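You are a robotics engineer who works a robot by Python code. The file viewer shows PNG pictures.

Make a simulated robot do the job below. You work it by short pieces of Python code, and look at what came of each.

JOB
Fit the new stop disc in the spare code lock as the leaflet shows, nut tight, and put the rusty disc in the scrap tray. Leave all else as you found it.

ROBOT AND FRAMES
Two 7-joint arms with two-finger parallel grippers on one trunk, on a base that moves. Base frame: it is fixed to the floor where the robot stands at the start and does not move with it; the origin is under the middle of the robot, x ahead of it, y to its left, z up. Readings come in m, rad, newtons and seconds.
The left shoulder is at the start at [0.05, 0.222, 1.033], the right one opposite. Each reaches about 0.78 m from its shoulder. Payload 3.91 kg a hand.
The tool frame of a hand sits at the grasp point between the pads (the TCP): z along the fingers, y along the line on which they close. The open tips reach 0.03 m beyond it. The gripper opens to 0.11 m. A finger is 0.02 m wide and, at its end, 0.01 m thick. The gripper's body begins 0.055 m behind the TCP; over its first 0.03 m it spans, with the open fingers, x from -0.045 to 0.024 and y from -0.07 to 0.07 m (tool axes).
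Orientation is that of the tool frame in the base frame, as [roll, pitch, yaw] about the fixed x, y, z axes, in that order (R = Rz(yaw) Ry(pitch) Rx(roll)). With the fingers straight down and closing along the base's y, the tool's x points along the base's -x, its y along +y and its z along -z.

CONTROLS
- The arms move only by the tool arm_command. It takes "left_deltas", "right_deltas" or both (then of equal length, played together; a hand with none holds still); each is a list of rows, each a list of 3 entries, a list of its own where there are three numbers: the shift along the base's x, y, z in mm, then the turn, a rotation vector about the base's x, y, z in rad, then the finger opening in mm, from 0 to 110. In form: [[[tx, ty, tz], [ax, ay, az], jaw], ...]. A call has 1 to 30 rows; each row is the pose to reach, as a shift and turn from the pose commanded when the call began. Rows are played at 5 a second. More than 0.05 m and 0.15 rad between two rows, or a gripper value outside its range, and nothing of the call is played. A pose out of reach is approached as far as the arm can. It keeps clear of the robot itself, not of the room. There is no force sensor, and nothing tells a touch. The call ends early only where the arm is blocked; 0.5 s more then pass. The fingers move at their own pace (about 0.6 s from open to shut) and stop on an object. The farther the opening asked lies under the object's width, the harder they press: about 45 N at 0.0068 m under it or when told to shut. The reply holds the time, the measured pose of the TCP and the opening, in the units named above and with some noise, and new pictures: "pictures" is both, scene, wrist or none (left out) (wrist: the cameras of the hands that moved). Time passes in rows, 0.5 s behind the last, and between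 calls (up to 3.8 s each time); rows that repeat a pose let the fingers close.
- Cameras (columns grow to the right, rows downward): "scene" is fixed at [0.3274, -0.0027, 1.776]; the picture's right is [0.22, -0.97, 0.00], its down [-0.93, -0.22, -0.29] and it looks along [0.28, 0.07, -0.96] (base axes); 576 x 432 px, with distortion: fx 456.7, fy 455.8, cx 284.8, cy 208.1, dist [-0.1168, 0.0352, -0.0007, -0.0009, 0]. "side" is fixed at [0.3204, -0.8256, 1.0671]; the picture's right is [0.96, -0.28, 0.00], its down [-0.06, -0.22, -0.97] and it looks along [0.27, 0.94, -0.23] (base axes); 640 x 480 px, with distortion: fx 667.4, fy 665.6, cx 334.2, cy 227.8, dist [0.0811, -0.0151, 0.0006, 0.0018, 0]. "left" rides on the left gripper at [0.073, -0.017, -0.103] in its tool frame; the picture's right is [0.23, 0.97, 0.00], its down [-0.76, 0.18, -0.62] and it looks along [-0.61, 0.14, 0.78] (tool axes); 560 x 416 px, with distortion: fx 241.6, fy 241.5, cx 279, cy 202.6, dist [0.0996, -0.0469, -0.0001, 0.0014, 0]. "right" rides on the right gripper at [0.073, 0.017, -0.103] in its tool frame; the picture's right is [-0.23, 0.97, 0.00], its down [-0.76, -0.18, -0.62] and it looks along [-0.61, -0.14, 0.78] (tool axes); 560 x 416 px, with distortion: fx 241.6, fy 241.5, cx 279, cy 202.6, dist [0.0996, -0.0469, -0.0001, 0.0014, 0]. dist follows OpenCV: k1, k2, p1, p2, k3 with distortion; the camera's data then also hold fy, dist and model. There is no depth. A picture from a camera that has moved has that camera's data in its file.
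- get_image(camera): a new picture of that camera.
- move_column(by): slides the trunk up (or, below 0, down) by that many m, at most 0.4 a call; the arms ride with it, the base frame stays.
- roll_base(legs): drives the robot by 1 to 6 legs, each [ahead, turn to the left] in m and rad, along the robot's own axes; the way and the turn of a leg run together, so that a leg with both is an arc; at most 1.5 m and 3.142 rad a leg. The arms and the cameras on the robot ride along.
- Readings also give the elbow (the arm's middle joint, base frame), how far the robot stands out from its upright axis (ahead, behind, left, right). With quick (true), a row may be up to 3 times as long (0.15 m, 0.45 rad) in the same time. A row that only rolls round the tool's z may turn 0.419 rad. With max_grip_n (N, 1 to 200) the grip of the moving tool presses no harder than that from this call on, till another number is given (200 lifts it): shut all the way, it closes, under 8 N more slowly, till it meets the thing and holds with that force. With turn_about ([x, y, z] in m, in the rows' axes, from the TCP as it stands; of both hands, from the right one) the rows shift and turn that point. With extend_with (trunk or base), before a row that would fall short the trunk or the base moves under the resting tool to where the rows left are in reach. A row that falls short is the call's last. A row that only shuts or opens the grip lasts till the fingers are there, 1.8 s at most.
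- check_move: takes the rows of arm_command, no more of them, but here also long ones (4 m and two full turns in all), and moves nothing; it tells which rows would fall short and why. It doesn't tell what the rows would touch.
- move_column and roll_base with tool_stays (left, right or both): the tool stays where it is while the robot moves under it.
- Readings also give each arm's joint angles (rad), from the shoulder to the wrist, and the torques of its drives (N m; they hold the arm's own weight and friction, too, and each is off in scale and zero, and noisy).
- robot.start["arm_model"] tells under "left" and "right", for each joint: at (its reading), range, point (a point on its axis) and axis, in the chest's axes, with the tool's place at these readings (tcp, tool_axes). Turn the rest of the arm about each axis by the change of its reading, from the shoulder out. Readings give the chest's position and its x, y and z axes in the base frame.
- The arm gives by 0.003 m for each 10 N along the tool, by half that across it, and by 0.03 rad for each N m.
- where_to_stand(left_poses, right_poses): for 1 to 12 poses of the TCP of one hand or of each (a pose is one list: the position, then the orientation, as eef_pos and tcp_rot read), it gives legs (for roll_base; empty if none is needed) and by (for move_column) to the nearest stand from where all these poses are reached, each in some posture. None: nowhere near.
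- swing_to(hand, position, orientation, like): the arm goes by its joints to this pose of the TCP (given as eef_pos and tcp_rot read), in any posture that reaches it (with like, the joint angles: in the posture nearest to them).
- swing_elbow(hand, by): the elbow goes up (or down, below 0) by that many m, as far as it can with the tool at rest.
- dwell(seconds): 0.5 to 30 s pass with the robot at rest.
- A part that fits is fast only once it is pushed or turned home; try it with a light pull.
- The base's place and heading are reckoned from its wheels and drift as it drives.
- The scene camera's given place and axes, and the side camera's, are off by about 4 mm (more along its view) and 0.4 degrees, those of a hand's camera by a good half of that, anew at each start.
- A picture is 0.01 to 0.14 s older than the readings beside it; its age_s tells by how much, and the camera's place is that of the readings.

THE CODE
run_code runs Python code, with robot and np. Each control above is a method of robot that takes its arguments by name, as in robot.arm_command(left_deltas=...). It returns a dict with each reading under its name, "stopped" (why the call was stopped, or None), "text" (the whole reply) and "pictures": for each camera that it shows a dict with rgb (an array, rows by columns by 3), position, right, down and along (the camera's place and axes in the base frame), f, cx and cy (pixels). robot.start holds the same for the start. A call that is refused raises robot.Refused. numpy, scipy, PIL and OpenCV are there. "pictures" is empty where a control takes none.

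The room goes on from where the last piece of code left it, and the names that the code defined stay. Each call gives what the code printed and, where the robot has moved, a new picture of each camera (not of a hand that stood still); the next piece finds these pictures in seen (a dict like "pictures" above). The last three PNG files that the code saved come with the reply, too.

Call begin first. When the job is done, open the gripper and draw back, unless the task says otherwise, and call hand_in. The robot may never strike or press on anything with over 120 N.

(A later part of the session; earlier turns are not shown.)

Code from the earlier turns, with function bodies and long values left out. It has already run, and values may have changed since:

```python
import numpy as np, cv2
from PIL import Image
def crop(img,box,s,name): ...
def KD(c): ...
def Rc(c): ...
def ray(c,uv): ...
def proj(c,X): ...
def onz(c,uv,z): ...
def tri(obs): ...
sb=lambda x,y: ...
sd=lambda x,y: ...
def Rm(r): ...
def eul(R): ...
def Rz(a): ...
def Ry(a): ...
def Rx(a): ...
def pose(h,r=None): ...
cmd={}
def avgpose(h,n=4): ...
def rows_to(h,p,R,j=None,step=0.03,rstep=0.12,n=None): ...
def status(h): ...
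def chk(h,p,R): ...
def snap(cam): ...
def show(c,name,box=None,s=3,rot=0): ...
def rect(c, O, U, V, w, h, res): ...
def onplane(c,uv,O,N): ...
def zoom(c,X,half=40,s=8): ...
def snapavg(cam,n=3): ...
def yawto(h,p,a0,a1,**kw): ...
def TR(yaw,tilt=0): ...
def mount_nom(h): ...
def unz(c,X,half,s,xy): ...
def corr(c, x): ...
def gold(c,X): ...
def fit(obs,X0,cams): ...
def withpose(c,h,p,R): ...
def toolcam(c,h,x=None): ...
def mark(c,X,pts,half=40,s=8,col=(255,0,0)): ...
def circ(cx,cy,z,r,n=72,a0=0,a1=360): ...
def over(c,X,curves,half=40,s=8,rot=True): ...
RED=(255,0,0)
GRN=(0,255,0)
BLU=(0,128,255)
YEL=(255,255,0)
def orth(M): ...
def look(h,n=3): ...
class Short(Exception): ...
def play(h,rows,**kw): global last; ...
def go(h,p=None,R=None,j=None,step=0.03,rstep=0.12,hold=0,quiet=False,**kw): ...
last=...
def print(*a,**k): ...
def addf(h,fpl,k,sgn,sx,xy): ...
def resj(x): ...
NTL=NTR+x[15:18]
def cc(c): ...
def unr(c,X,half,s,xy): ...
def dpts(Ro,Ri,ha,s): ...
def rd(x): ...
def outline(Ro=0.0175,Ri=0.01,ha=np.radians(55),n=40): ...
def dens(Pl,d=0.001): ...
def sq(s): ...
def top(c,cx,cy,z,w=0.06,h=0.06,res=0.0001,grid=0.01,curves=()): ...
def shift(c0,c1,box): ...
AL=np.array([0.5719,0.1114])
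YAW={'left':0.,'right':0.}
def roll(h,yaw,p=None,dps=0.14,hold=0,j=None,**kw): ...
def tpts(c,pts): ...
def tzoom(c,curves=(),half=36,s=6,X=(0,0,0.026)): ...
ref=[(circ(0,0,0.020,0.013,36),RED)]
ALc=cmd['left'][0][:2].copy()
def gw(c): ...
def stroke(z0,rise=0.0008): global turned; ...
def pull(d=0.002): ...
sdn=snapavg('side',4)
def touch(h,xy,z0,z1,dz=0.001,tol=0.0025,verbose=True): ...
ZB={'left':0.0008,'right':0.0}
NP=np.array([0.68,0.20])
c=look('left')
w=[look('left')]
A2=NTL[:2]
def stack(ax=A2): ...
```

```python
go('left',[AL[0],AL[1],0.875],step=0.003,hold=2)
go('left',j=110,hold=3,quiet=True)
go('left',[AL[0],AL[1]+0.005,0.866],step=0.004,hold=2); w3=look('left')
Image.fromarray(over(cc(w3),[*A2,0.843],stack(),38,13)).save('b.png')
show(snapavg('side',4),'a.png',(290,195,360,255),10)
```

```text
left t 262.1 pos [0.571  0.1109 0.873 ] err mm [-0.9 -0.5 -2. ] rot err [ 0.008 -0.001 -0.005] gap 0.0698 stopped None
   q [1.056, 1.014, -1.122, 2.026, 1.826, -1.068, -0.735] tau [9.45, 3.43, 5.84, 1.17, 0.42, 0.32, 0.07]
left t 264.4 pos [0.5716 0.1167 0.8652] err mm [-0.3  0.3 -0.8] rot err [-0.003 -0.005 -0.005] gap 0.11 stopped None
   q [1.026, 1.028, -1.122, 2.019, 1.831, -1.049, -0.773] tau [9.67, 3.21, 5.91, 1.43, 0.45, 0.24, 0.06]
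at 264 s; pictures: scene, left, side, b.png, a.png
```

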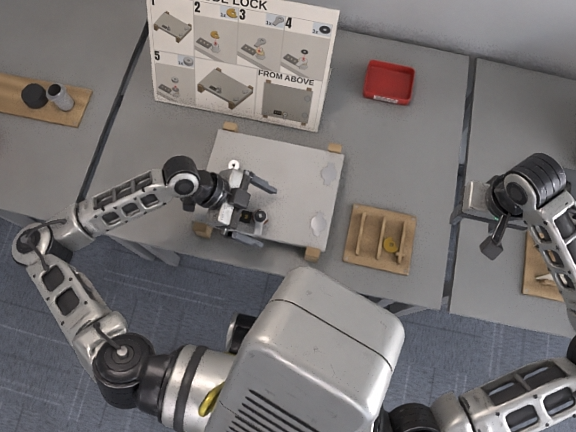

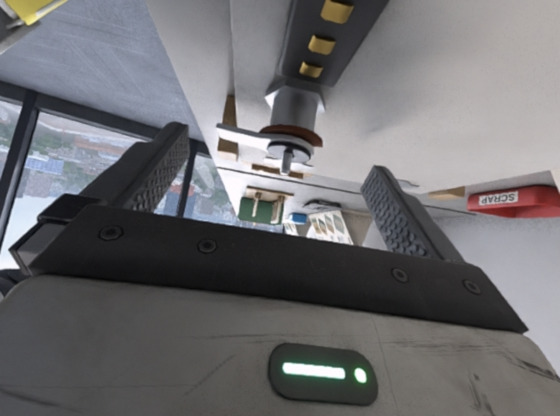

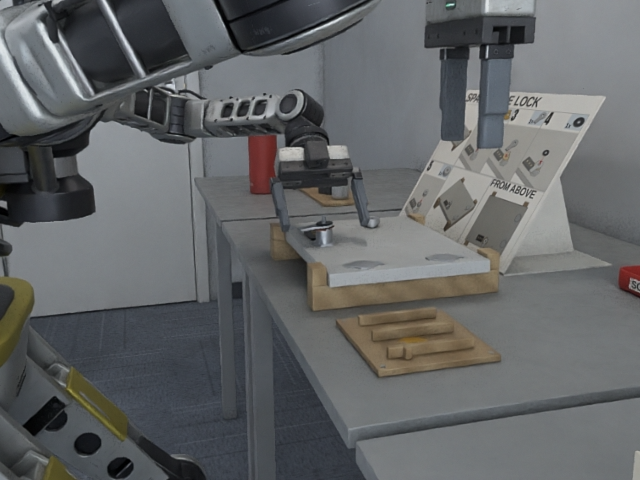

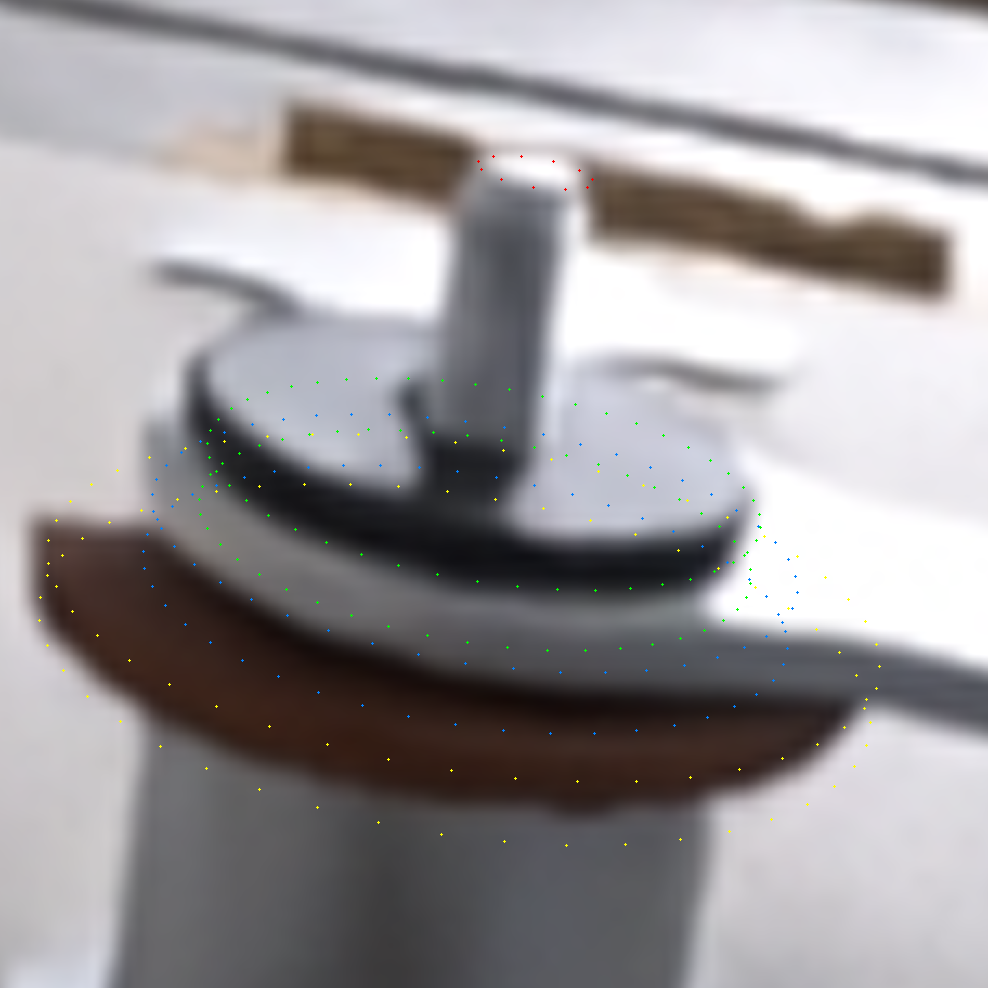

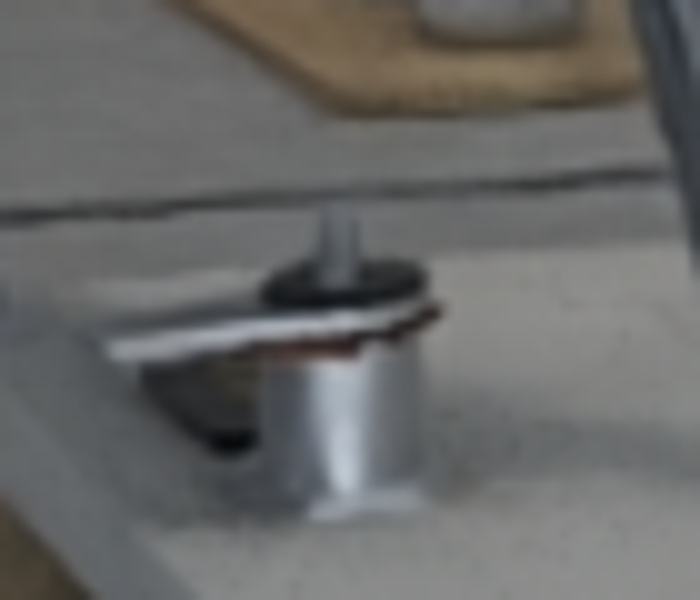

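```python
go('left',[AL[0],AL[1]+0.005,0.89],step=0.01,quiet=True)
go('left',[*AL,0.905],TR(-90),quiet=True); YAW['left']=-90
roll('left',0,[*AL,0.90],dps=0.2)
go('left',j=15,hold=3,quiet=True)
go('left',[*AL,0.881],step=0.005,hold=2); c=look('left')
def tcurves(zs):  # rings about the tool axis: (z,r,col)
    return [(circ(0,0,z,r,max(12,int(r*3500))),col) for z,r,col in zs]
zt=cmd['left'][0][2]-0.0005
ims=[tzoom(c,tcurves([(zt-0.8571,0.003,RED),(zt-0.845,0.012,GRN)]),36,8)]
log=touch('left',AL,0.879,0.871)
c=look('left'); zt=last['left_eef_pos'][2]
ims.append(tzoom(c,tcurves([(zt-0.8571,0.003,RED),(0.03,0.012,GRN)]),36,8))
Image.fromarray(np.hstack(ims)).save('b.png')
show(snapavg('side',4),'a.png',(290,195,360,255),10)
```

```text
left t 271.8 pos [0.5715 0.1105 0.8806] err mm [-0.4 -0.9 -0.4] rot err [-0.001 -0.001 -0.002] gap 0.0147 stopped None
   q [1.471, 0.635, -1.403, 1.963, 1.538, -1.702, 1.323] tau [10.64, 1.17, 6.16, -0.07, 0.0, -0.15, 0.03]
[(np.float64(0.879), 0.8786, 10.97), (np.float64(0.878), 0.8786, 11.2), (np.float64(0.877), 0.8772, 10.67), (np.float64(0.876), 0.8752, 10.79), (np.float64(0.875), 0.8746, 10.95), (np.float64(0.874), 0.8724, 11.03), (np.float64(0.873), 0.8722, 9.96), (np.float64(0.872), 0.8722, 10.37), (np.float64(0.871), 0.8722, 9.07)]
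at 276 s; pictures: scene, left, side, b.png, a.png
```

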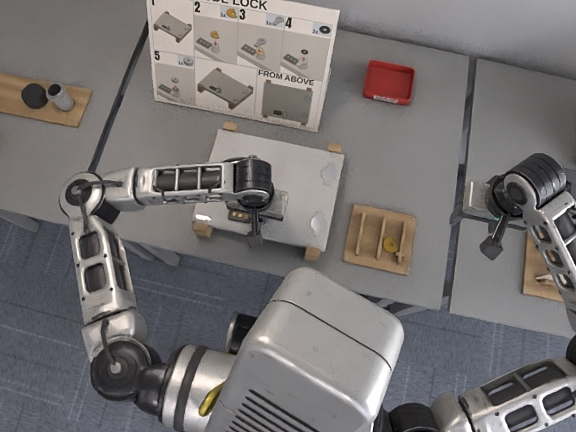

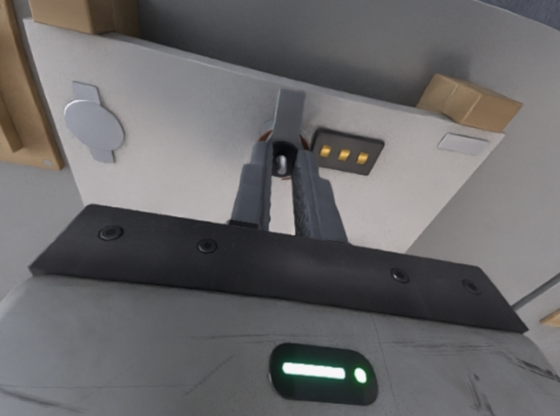

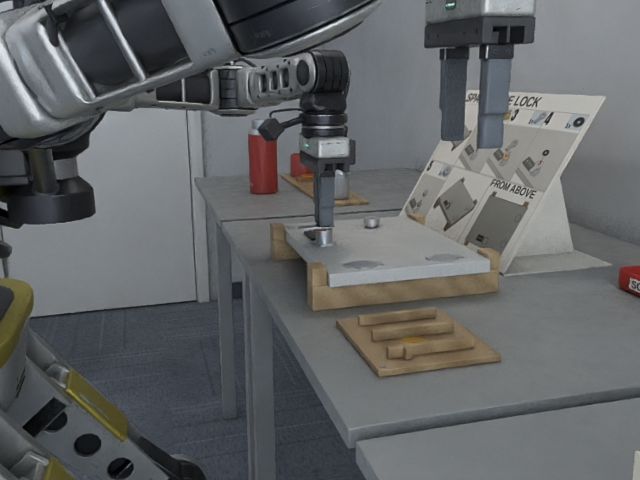

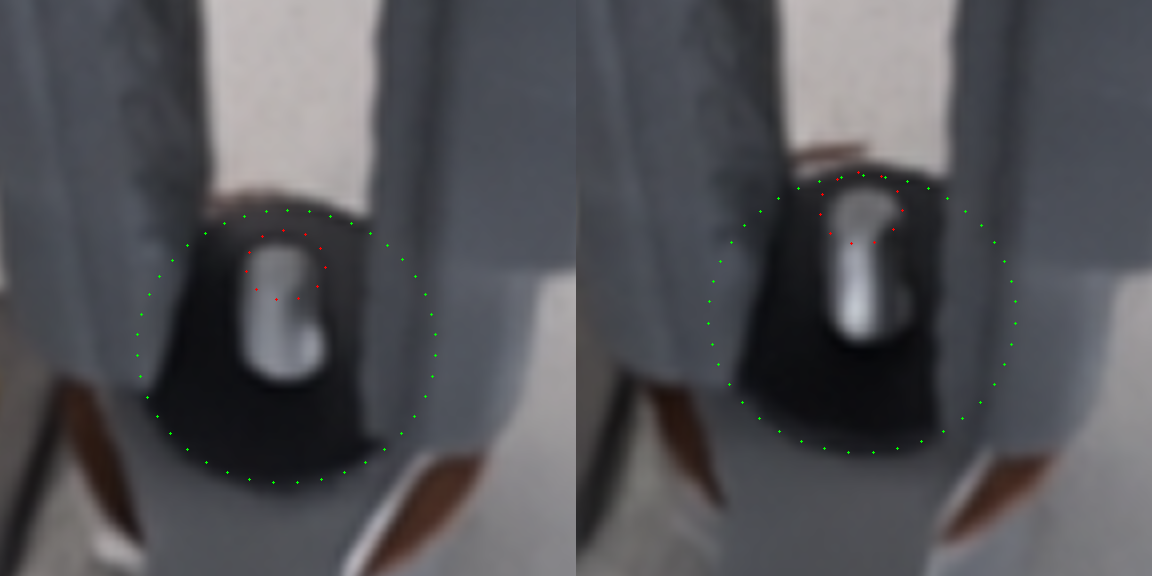

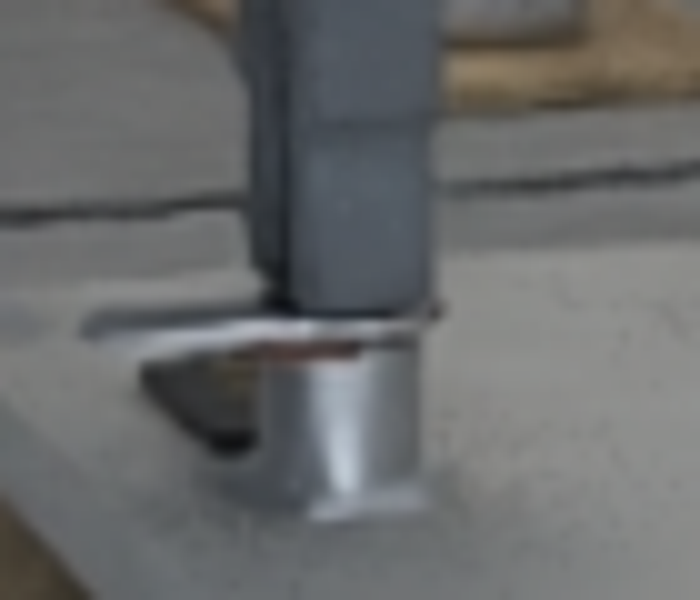

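```python
go('left',[*AL,0.877],step=0.002,hold=1,quiet=True)
go('left',j=26,hold=4)
log=touch('left',AL,0.875,0.869,dz=0.00075)
c=look('left'); zt=last['left_eef_pos'][2]
Image.fromarray(np.hstack([tzoom(c,[],36,9),tzoom(c,tcurves([(zt-0.8571,0.003,RED),(zt-0.8436,0.012,GRN)]),36,9)])).save('b.png')
show(snapavg('side',4),'a.png',(290,195,360,255),10)
```

```text
left t 278.2 pos [0.5694 0.1108 0.8748] err mm [-2.5 -0.6 -2.2] rot err [-0.001 -0.001 -0.002] gap 0.0259 stopped None
   q [1.459, 0.641, -1.408, 1.972, 1.525, -1.695, 1.325] tau [11.15, 0.73, 5.71, -0.12, 0.03, -0.19, 0.03]
[(np.float64(0.875), 0.8744, 10.63), (np.float64(0.8742), 0.8727, 10.72), (np.float64(0.8735), 0.8726, 11.08), (np.float64(0.8728), 0.873, 10.65), (np.float64(0.872), 0.8729, 9.18), (np.float64(0.8712), 0.8728, 8.24), (np.float64(0.8705), 0.871, 9.11), (np.float64(0.8697), 0.871, 9.75), (np.float64(0.869), 0.871, 7.51)]
at 282 s; pictures: scene, left, side, b.png, a.png
```

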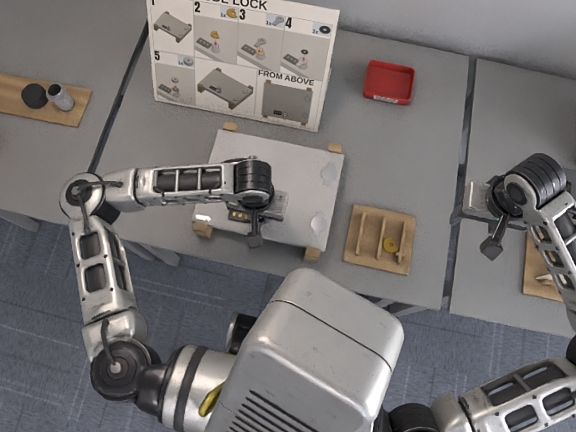

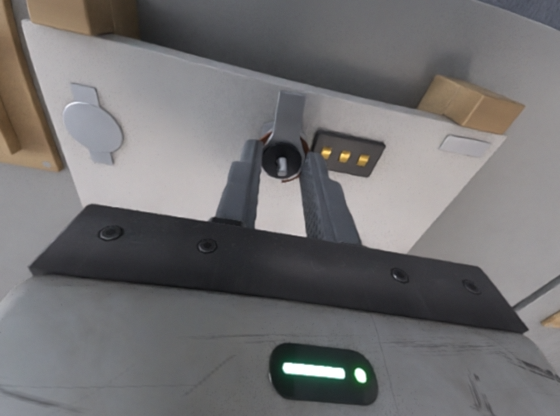

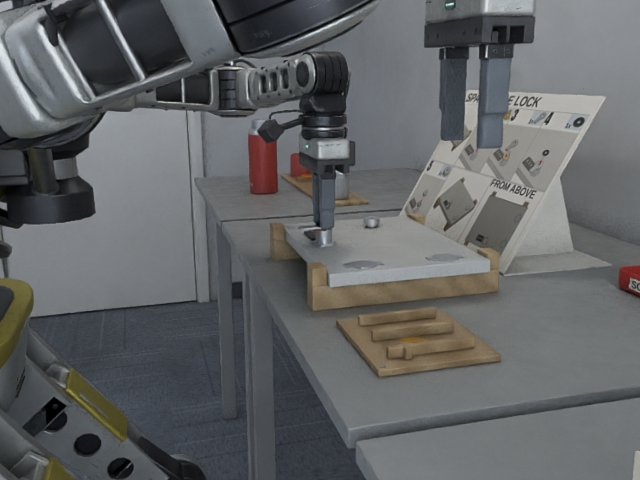

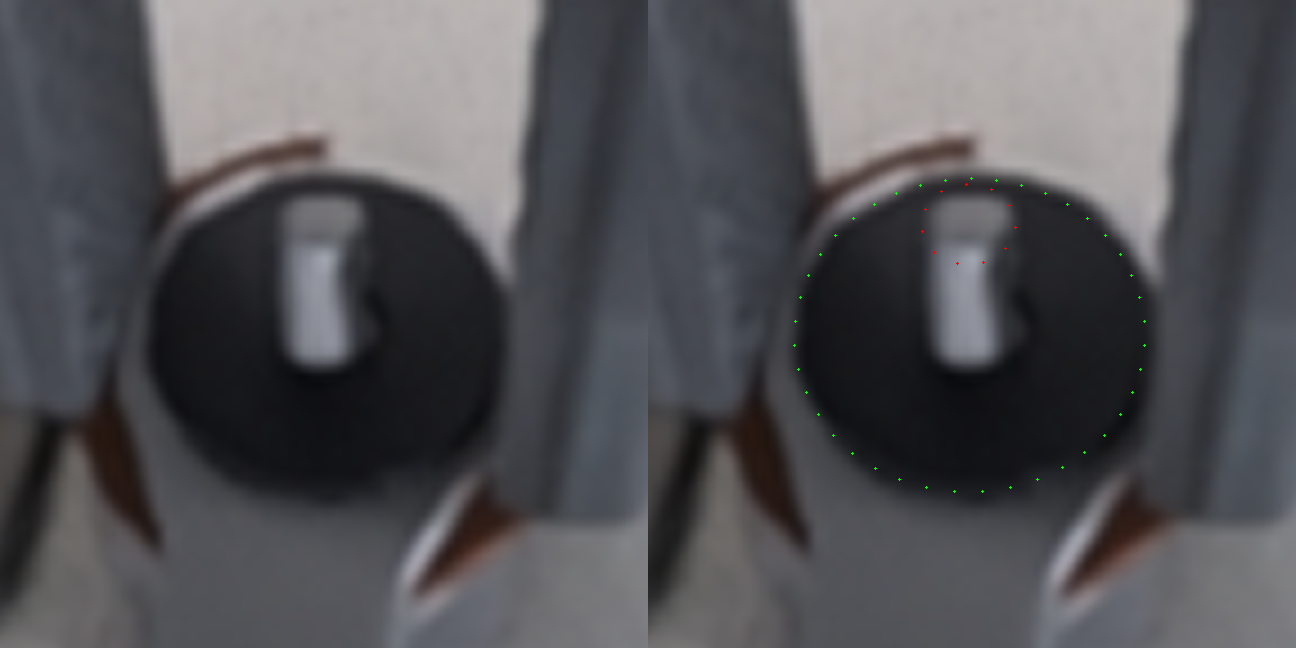

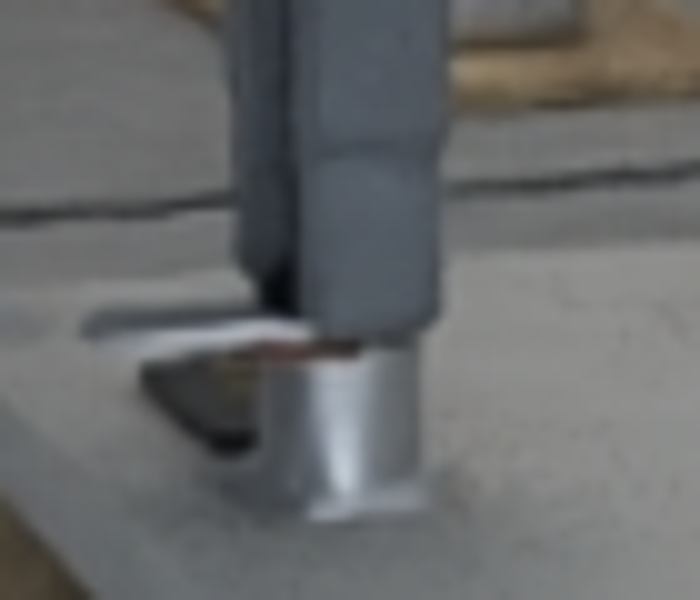

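```python
go('left',[*AL,0.8708],hold=1)
go('left',j=0,hold=6,max_grip_n=25)
ims=[tzoom(look('left'),[],36,6)]
for z in (0.874,0.878):
    go('left',[*AL,z],step=0.001,hold=1); ims.append(tzoom(look('left'),[],36,6))
Image.fromarray(np.hstack(ims)).save('b.png')
show(snapavg('side',4),'a.png',(290,195,360,255),10)
```

```text
left t 282.4 pos [0.5712 0.1105 0.871 ] err mm [-0.7 -0.9  0.2] rot err [-0.001 -0.001 -0.002] gap 0.0259 stopped None
   q [1.449, 0.641, -1.412, 1.967, 1.513, -1.688, 1.319] tau [9.56, 0.25, 4.61, -0.1, -0.12, -0.02, 0.04]
left t 284.2 pos [0.5707 0.1102 0.871 ] err mm [-1.2 -1.2  0.2] rot err [-0.003 -0.003  0.001] gap 0.0221 stopped None
   q [1.449, 0.641, -1.412, 1.972, 1.51, -1.686, 1.325] tau [9.4, 0.88, 4.39, 0.34, 0.12, -0.17, 0.03]
left t 285.3 pos [0.5719 0.1106 0.8726] err mm [ 0.  -0.8 -1.4] rot err [-0.001 -0.002  0.001] gap 0.0221 stopped None
   q [1.45, 0.639, -1.41, 1.97, 1.515, -1.689, 1.323] tau [11.47, 0.64, 5.85, -0.04, 0.04, -0.17, 0.05]
left t 286.6 pos [0.5714 0.1126 0.8762] err mm [-0.5  1.2 -1.8] rot err [-0.001 -0.002  0.001] gap 0.0221 stopped None
   q [1.457, 0.642, -1.403, 1.969, 1.524, -1.696, 1.321] tau [11.55, 0.48, 6.12, 0.06, 0.02, -0.29, 0.04]
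at 287 s; pictures: scene, left, side, b.png, a.png
```

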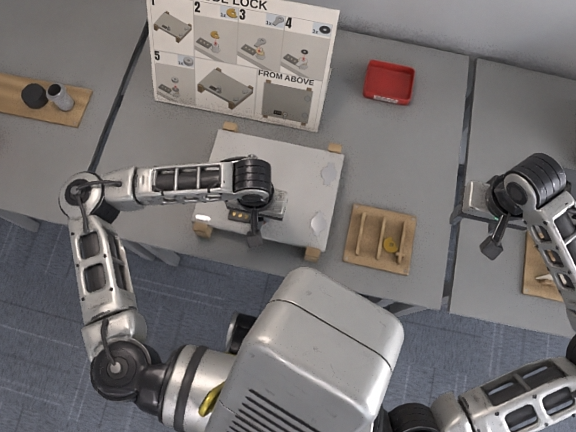

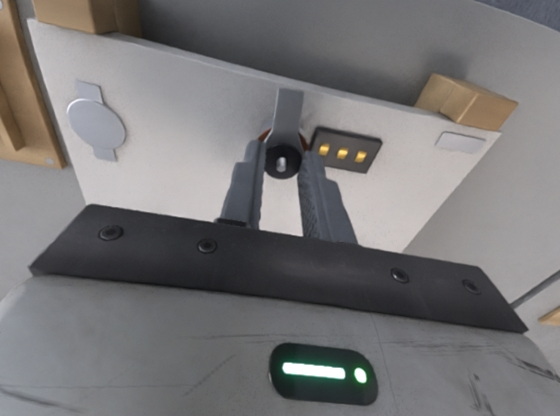

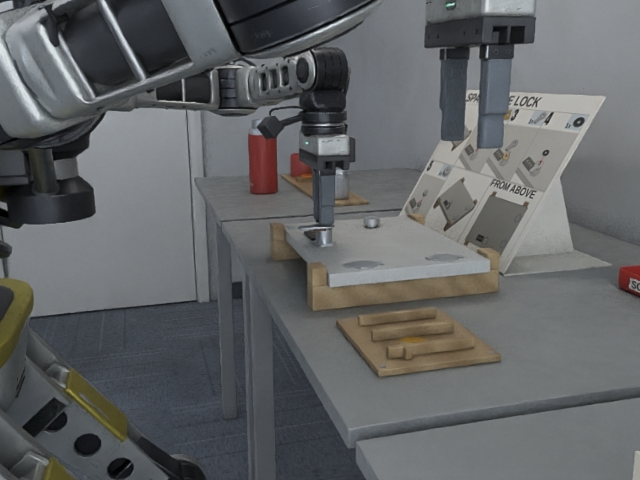

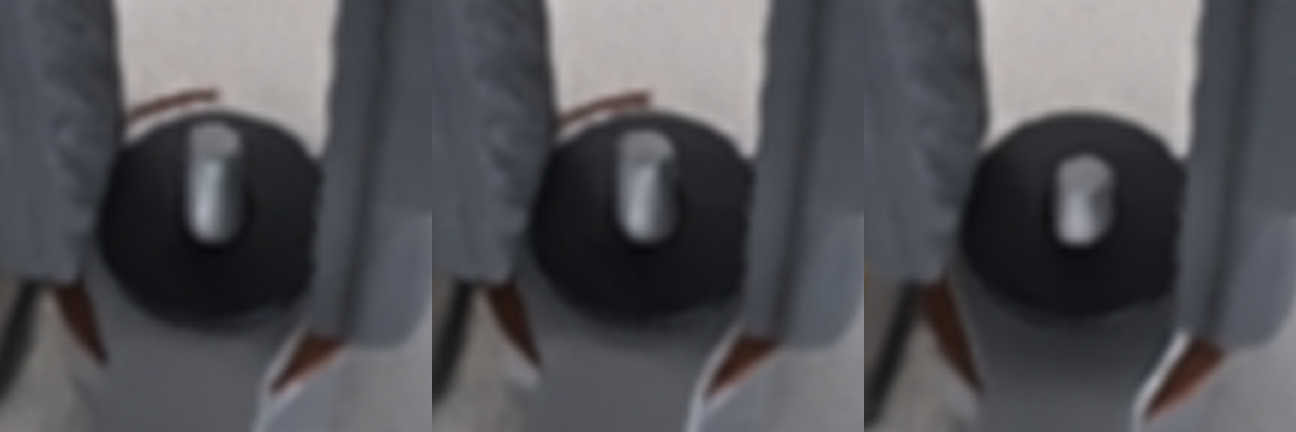

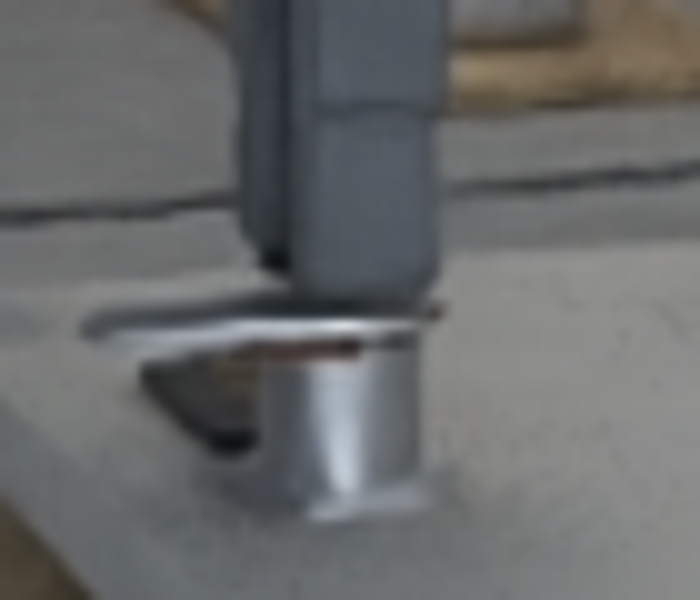

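```python
wl=[]
for z in (0.882,0.886,0.890,0.897):
    go('left',[*AL,z],step=0.0015,hold=1); wl.append(look('left'))
Image.fromarray(np.hstack([tzoom(c,[],30,6) for c in wl])).save('b.png')
WP=np.array([0.69,0.13])
go('left',[*WP,0.897],step=0.015,quiet=True)
go('left',[*WP,0.85],step=0.01,hold=1); cw0=look('left')
log=touch('left',WP,0.848,0.838,dz=0.001)
cw=look('left'); Image.fromarray(np.hstack([tzoom(c,tcurves([(0.0275,0.012,GRN),(0.0275,0.004,RED)]),30,10) for c in (cw0,cw)])).save('a.png')
```

```text
left t 287.5 pos [0.5708 0.1117 0.8793] err mm [-1.1  0.3 -2.7] rot err [ 0.001 -0.    -0.002] gap 0.0221 stopped None
   q [1.464, 0.641, -1.398, 1.967, 1.532, -1.703, 1.319] tau [11.59, 0.77, 6.21, -0.57, -0.37, -0.26, 0.02]
left t 288.4 pos [0.5728 0.1122 0.8835] err mm [ 0.9  0.8 -2.5] rot err [-0.001  0.002 -0.002] gap 0.0221 stopped None
   q [1.47, 0.639, -1.393, 1.963, 1.543, -1.71, 1.319] tau [12.64, 1.02, 6.42, -0.94, -0.63, -0.2, 0.09]
left t 289.4 pos [0.5706 0.1116 0.888 ] err mm [-1.3  0.2 -2. ] rot err [ 0.001 -0.001  0.001] gap 0.0221 stopped None
   q [1.478, 0.637, -1.386, 1.969, 1.55, -1.719, 1.326] tau [11.31, 0.29, 5.95, -0.47, 0.09, -0.19, 0.05]
left t 290.7 pos [0.5706 0.1118 0.8958] err mm [-1.3  0.4 -1.2] rot err [ 0.001 -0.001  0.001] gap 0.0221 stopped None
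   q [1.491, 0.637, -1.375, 1.967, 1.566, -1.731, 1.328] tau [11.39, 0.13, 5.78, -0.28, 0.1, -0.23, 0.01]
left t 294.1 pos [0.6884 0.1303 0.8491] err mm [-1.6  0.3 -0.9] rot err [ 0.001 -0.001  0.001] gap 0.0221 stopped None
   q [1.442, 0.506, -1.433, 1.44, 1.449, -1.63, 0.927] tau [13.9, 1.14, 5.99, 0.47, 0.01, -0.1, 0.06]
[(np.float64(0.848), 0.8471, 13.26), (np.float64(0.847), 0.8449, 13.5), (np.float64(0.846), 0.8452, 13.65), (np.float64(0.845), 0.8429, 13.44), (np.float64(0.844), 0.8429, 13.34), (np.float64(0.843), 0.8428, 13.5), (np.float64(0.842), 0.842, 12.58), (np.float64(0.841), 0.842, 11.36), (np.float64(0.84), 0.842, 10.5)]
at 298 s; pictures: scene, left, side, b.png, a.png
```

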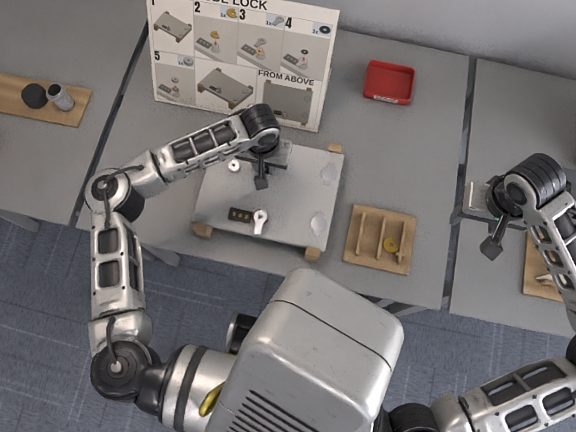

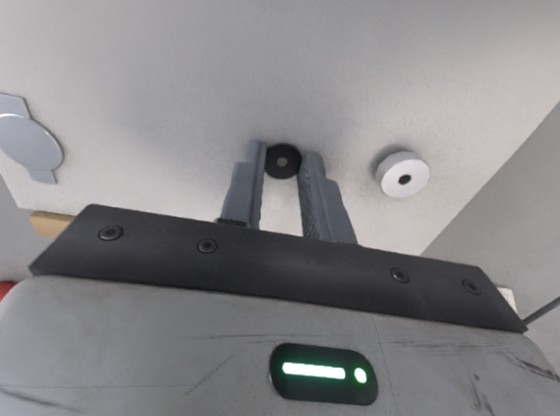

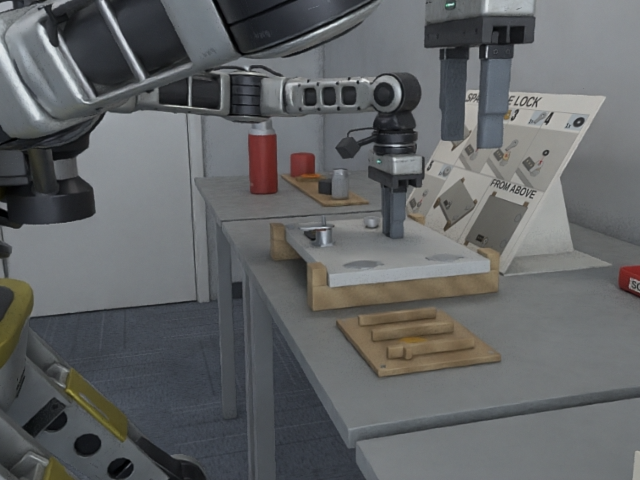

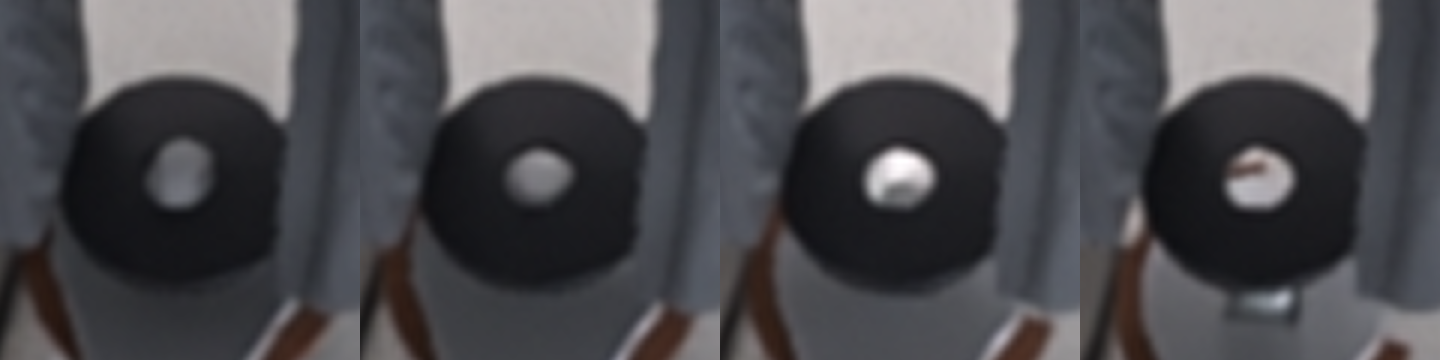

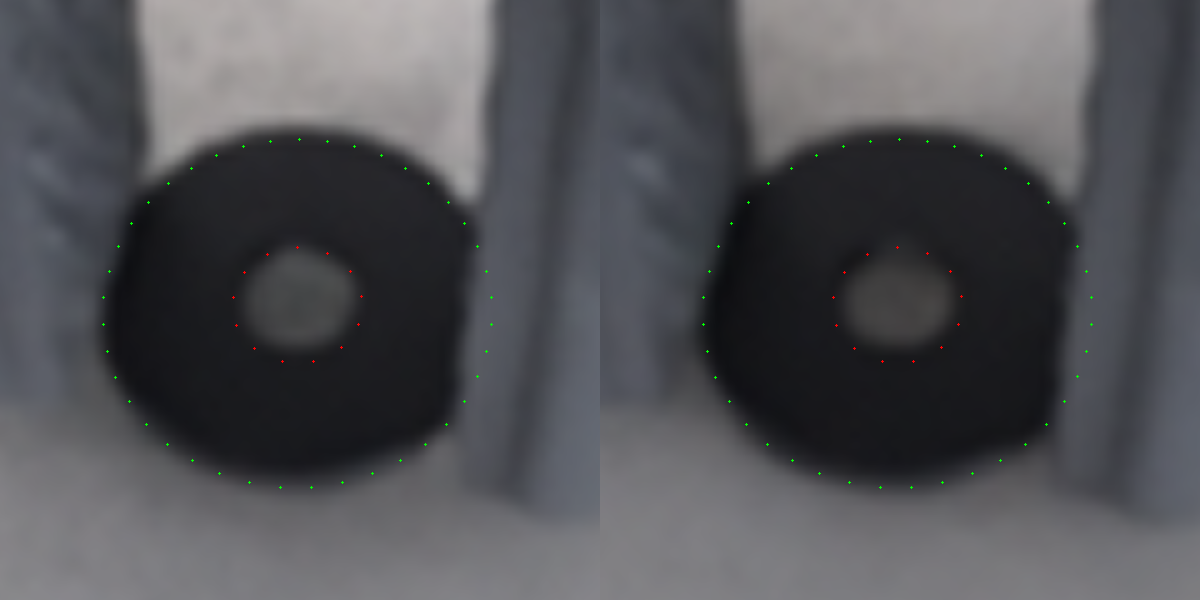

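```python
go('left',[*WP,0.8428],quiet=True)
go('left',j=34,hold=4,quiet=True); cw1=look('left')
go('left',[*WP,0.90],step=0.015,quiet=True)
go('left',[AL[0]+0.04,AL[1],0.895],j=50,hold=2); v1=look('left')
go('left',[*AL,0.892],hold=2); v2=look('left')
Image.fromarray(np.hstack([top(cc(c),A2[0]-0.008,A2[1],0.8415,0.05,0.07,0.00008,grid=0.005) for c in (v1,v2)])).save('a.png')
```

```text
left t 302.4 pos [0.6118 0.1125 0.8937] err mm [-0.1  1.1 -1.3] rot err [ 0.002 -0.005  0.001] gap 0.0503 stopped None
   q [1.47, 0.586, -1.353, 1.796, 1.522, -1.747, 1.201] tau [12.6, 0.48, 6.15, -0.11, 0.16, -0.23, -0.01]
left t 303.3 pos [0.571  0.1109 0.8913] err mm [-0.9 -0.5 -0.7] rot err [ 0.002 -0.005  0.001] gap 0.0503 stopped None
   q [1.449, 0.634, -1.34, 1.972, 1.538, -1.754, 1.33] tau [10.97, 0.22, 5.89, -0.31, 0.11, -0.19, -0.05]
at 303 s; pictures: scene, left, side, a.png
```

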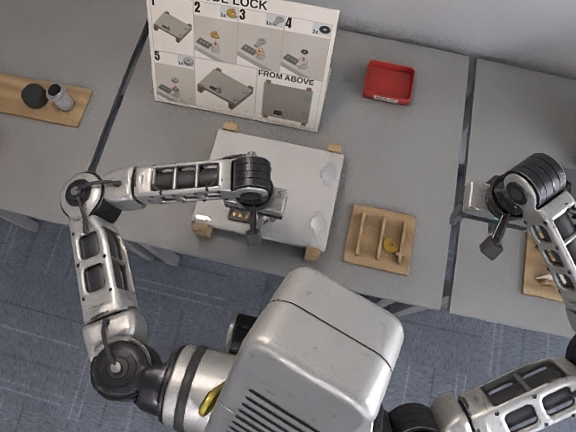

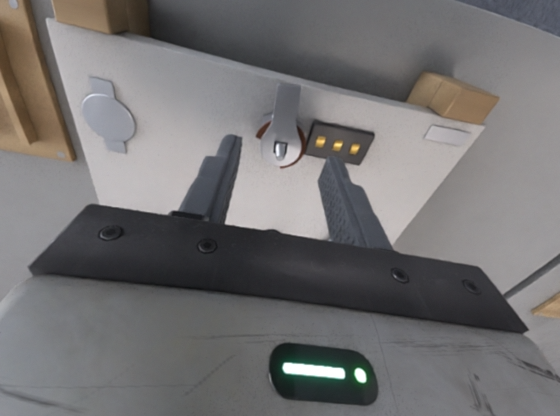

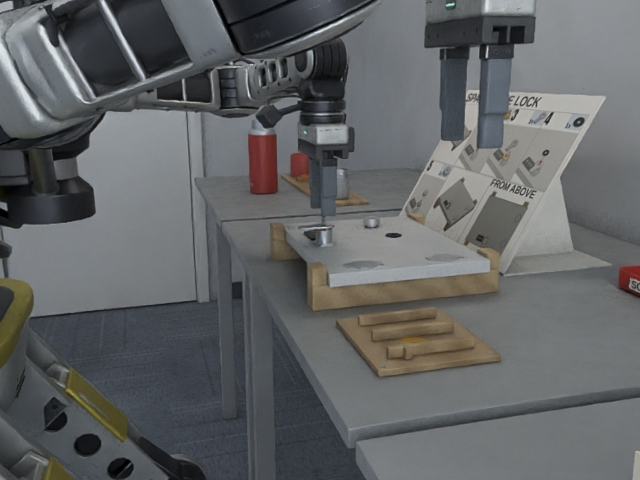

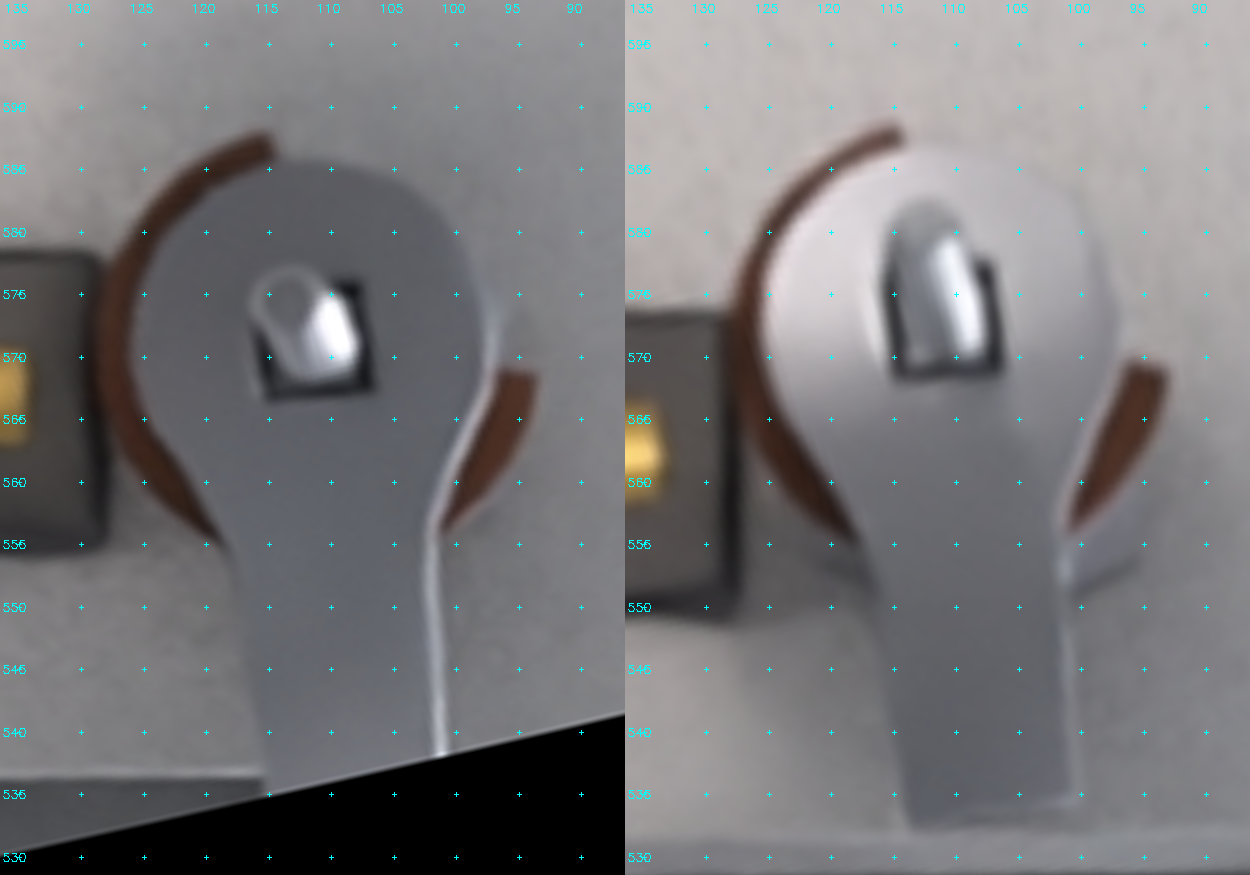

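```python
roll('left',5,[*AL,0.88],j=36,hold=2)
go('left',[*AL,0.872],step=0.003,hold=1,quiet=True)
log=touch('left',AL,0.871,0.8683,dz=0.0009)
ims=[tzoom(look('left'),[],40,5)]
go('left',j=0,hold=6,max_grip_n=30)
ims.append(tzoom(look('left'),[],40,5))
go('left',[*AL,0.874],step=0.001,hold=1); ims.append(tzoom(look('left'),[],40,5))
Image.fromarray(np.hstack(ims)).save('b.png')
show(snapavg('side',4),'a.png',(290,195,360,255),10)
```

```text
[(np.float64(0.871), 0.8691, 10.68), (np.float64(0.8701), 0.8676, 10.82), (np.float64(0.8692), 0.8675, 11.05), (np.float64(0.8683), 0.8688, 10.84)]
left t 308.8 pos [0.5714 0.1113 0.8684] err mm [-0.5 -0.1  0.1] rot err [ 0.001 -0.001  0.01 ] gap 0.0326 stopped None
   q [1.449, 0.642, -1.417, 1.969, 1.51, -1.682, 1.421] tau [11.19, -0.2, 6.45, 0.15, -0.02, 0.38, -0.15]
left t 310.3 pos [0.5711 0.1117 0.8711] err mm [-0.8  0.3 -2.9] rot err [ 0.002 -0.003  0.   ] gap 0.0275 stopped None
   q [1.457, 0.642, -1.41, 1.97, 1.522, -1.693, 1.412] tau [11.69, 1.07, 6.2, 0.04, 0.07, -0.19, -0.01]
at 310 s; pictures: scene, left, side, b.png, a.png
```

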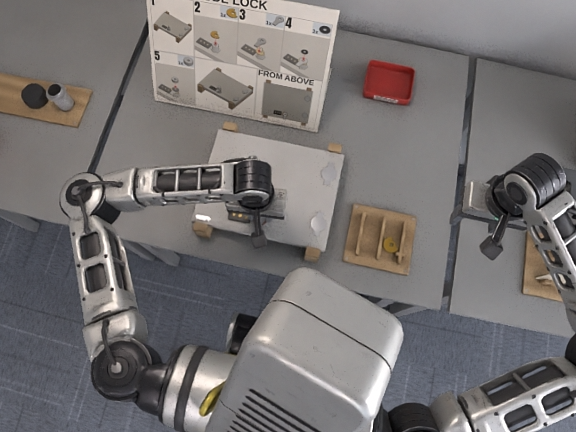

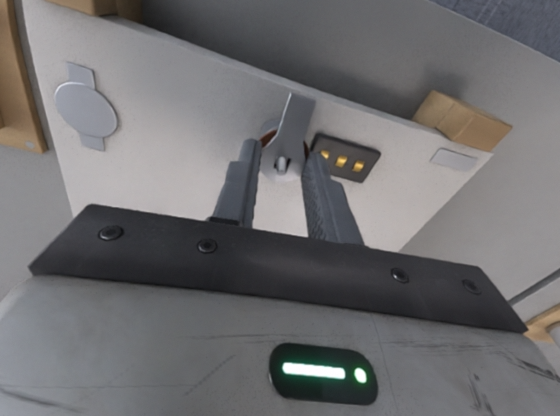

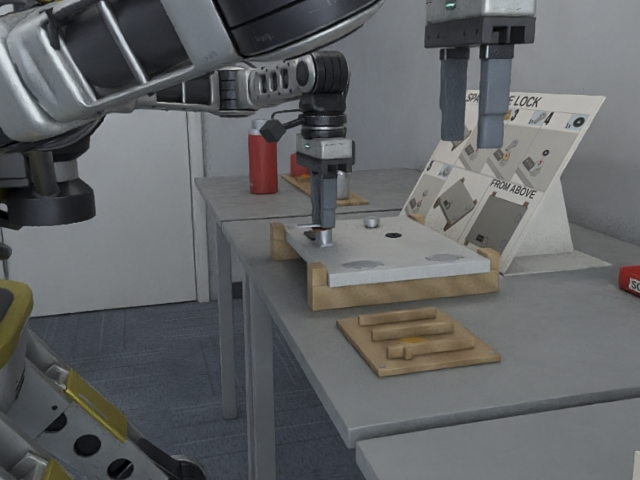

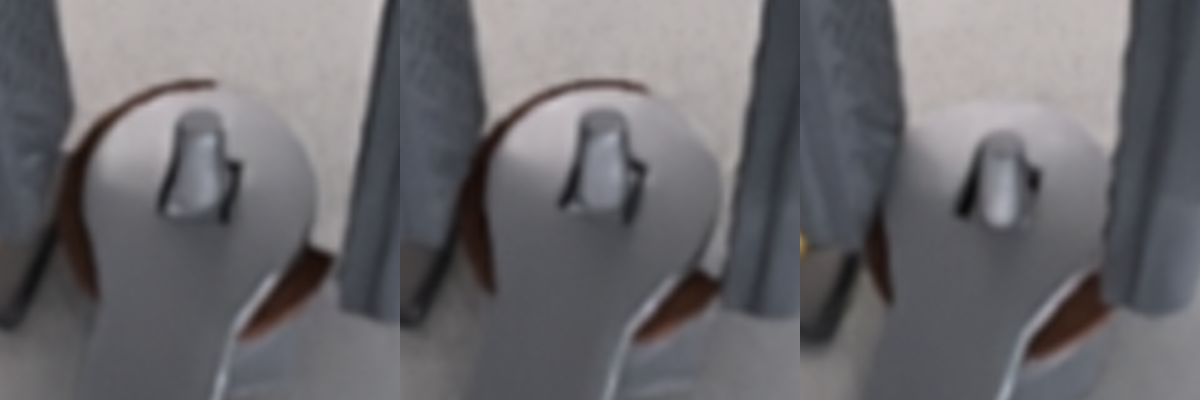

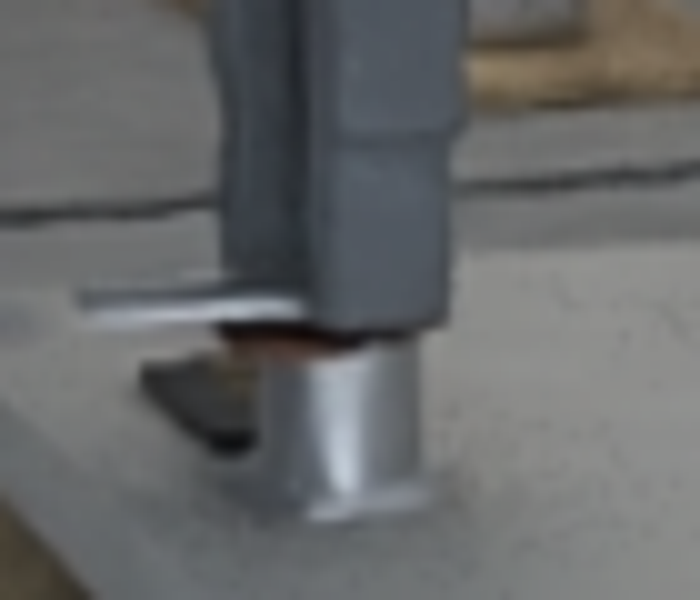

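```python
ims=[]
for z in (0.878,0.884,0.890,0.899):
    go('left',[*AL,z],step=0.0015,hold=1); c=look('left'); ims.append(tzoom(c,[],45,4,X=(0.008,0,0.028)))
Image.fromarray(np.hstack(ims)).save('b.png')
show(snapavg('side',4),'a.png',(290,185,360,255),10)
```

```text
left t 311.2 pos [0.5713 0.1129 0.8762] err mm [-0.6  1.5 -1.8] rot err [ 0.002 -0.003  0.   ] gap 0.0275 stopped None
   q [1.464, 0.642, -1.405, 1.967, 1.529, -1.698, 1.408] tau [11.35, 0.42, 5.95, 0.04, 0.0, -0.14, 0.1]
left t 312.5 pos [0.5715 0.11   0.8833] err mm [-0.4 -1.4 -0.7] rot err [ 0.002 -0.003  0.   ] gap 0.0275 stopped None
   q [1.477, 0.637, -1.395, 1.967, 1.543, -1.71, 1.415] tau [11.39, 0.4, 5.76, -0.35, 0.02, -0.17, 0.01]
left t 313.9 pos [0.5707 0.1124 0.888 ] err mm [-1.2  1.  -2. ] rot err [ 0.002 -0.003  0.001] gap 0.0275 stopped None
   q [1.485, 0.635, -1.386, 1.965, 1.557, -1.723, 1.415] tau [11.65, 0.21, 6.02, 0.14, 0.09, -0.2, 0.07]
left t 315.6 pos [0.5706 0.1104 0.8985] err mm [-1.3 -1.  -0.5] rot err [ 0.002 -0.003  0.001] gap 0.0275 stopped None
   q [1.501, 0.634, -1.372, 1.963, 1.578, -1.738, 1.417] tau [11.58, 0.16, 6.07, -0.34, 0.07, -0.25, 0.02]
at 316 s; pictures: scene, left, side, b.png, a.png
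```

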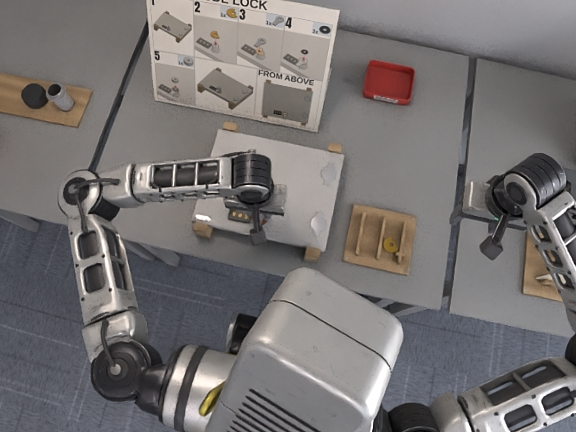

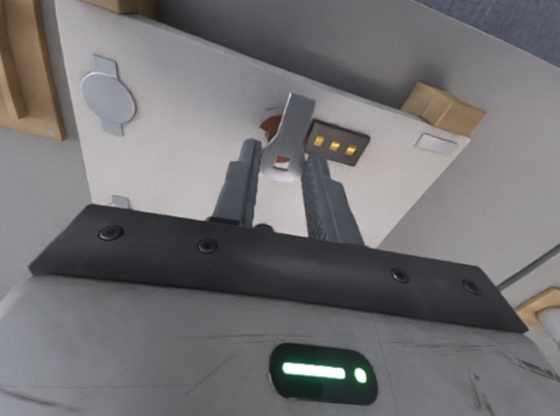

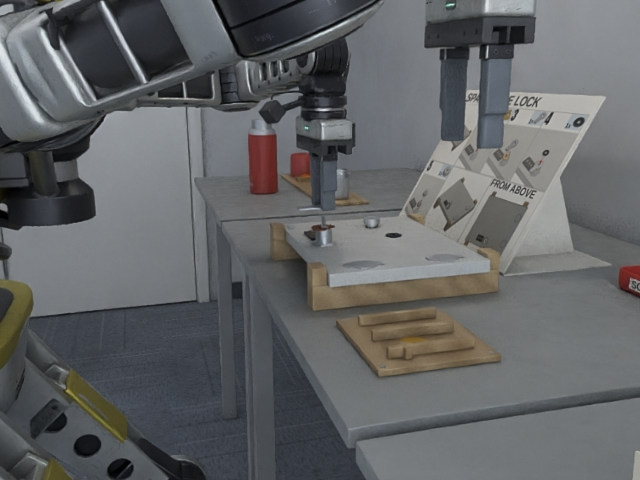

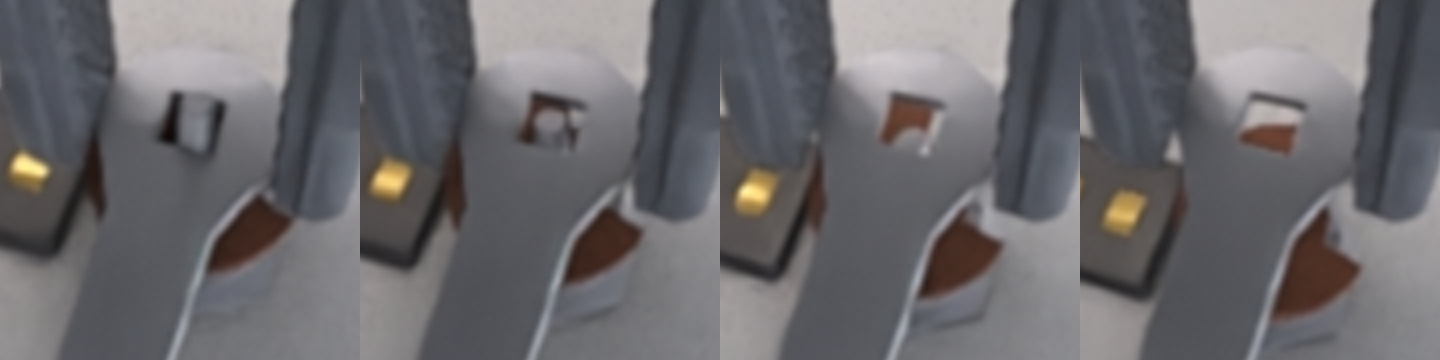

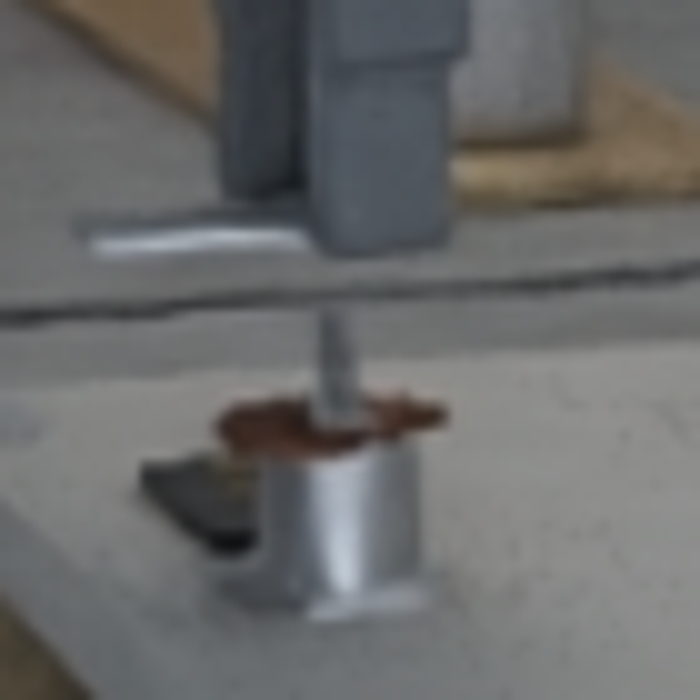

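```python
CP=np.array([0.685,0.06])
roll('left',8,[*CP,0.895])
go('left',[*CP,0.85],step=0.01,hold=1); cc0=look('left')
log=touch('left',CP,0.847,0.839,dz=0.001)
go('left',[*CP,0.8428],quiet=True)
go('left',j=40,hold=4,quiet=True); cc1=look('left')
go('left',[*CP,0.88],step=0.01,quiet=True)
roll('left',0,[CP[0]+0.01,CP[1]+0.035,0.88],hold=2,j=80); cc2=look('left')
Image.fromarray(top(cc(cc2),0.675,0.10,0.815,0.13,0.08,0.0001)).save('a.png')
```

```text
left t 318.4 pos [0.6852 0.0616 0.849 ] err mm [ 0.2  1.6 -1. ] rot err [-0.002  0.001 -0.004] gap 0.0275 stopped None
   q [1.464, 0.321, -1.457, 1.353, 1.457, -1.625, 1.164] tau [14.29, 0.96, 6.23, 0.74, -0.05, -0.12, 0.08]
[(np.float64(0.847), 0.8466, 14.09), (np.float64(0.846), 0.8448, 13.88), (np.float64(0.845), 0.8444, 13.99), (np.float64(0.844), 0.8425, 13.78), (np.float64(0.843), 0.8424, 13.02), (np.float64(0.842), 0.8424, 12.66), (np.float64(0.841), 0.8423, 10.8), (np.float64(0.84), 0.8423, 10.19)]
at 326 s; pictures: scene, left, side, a.png
```

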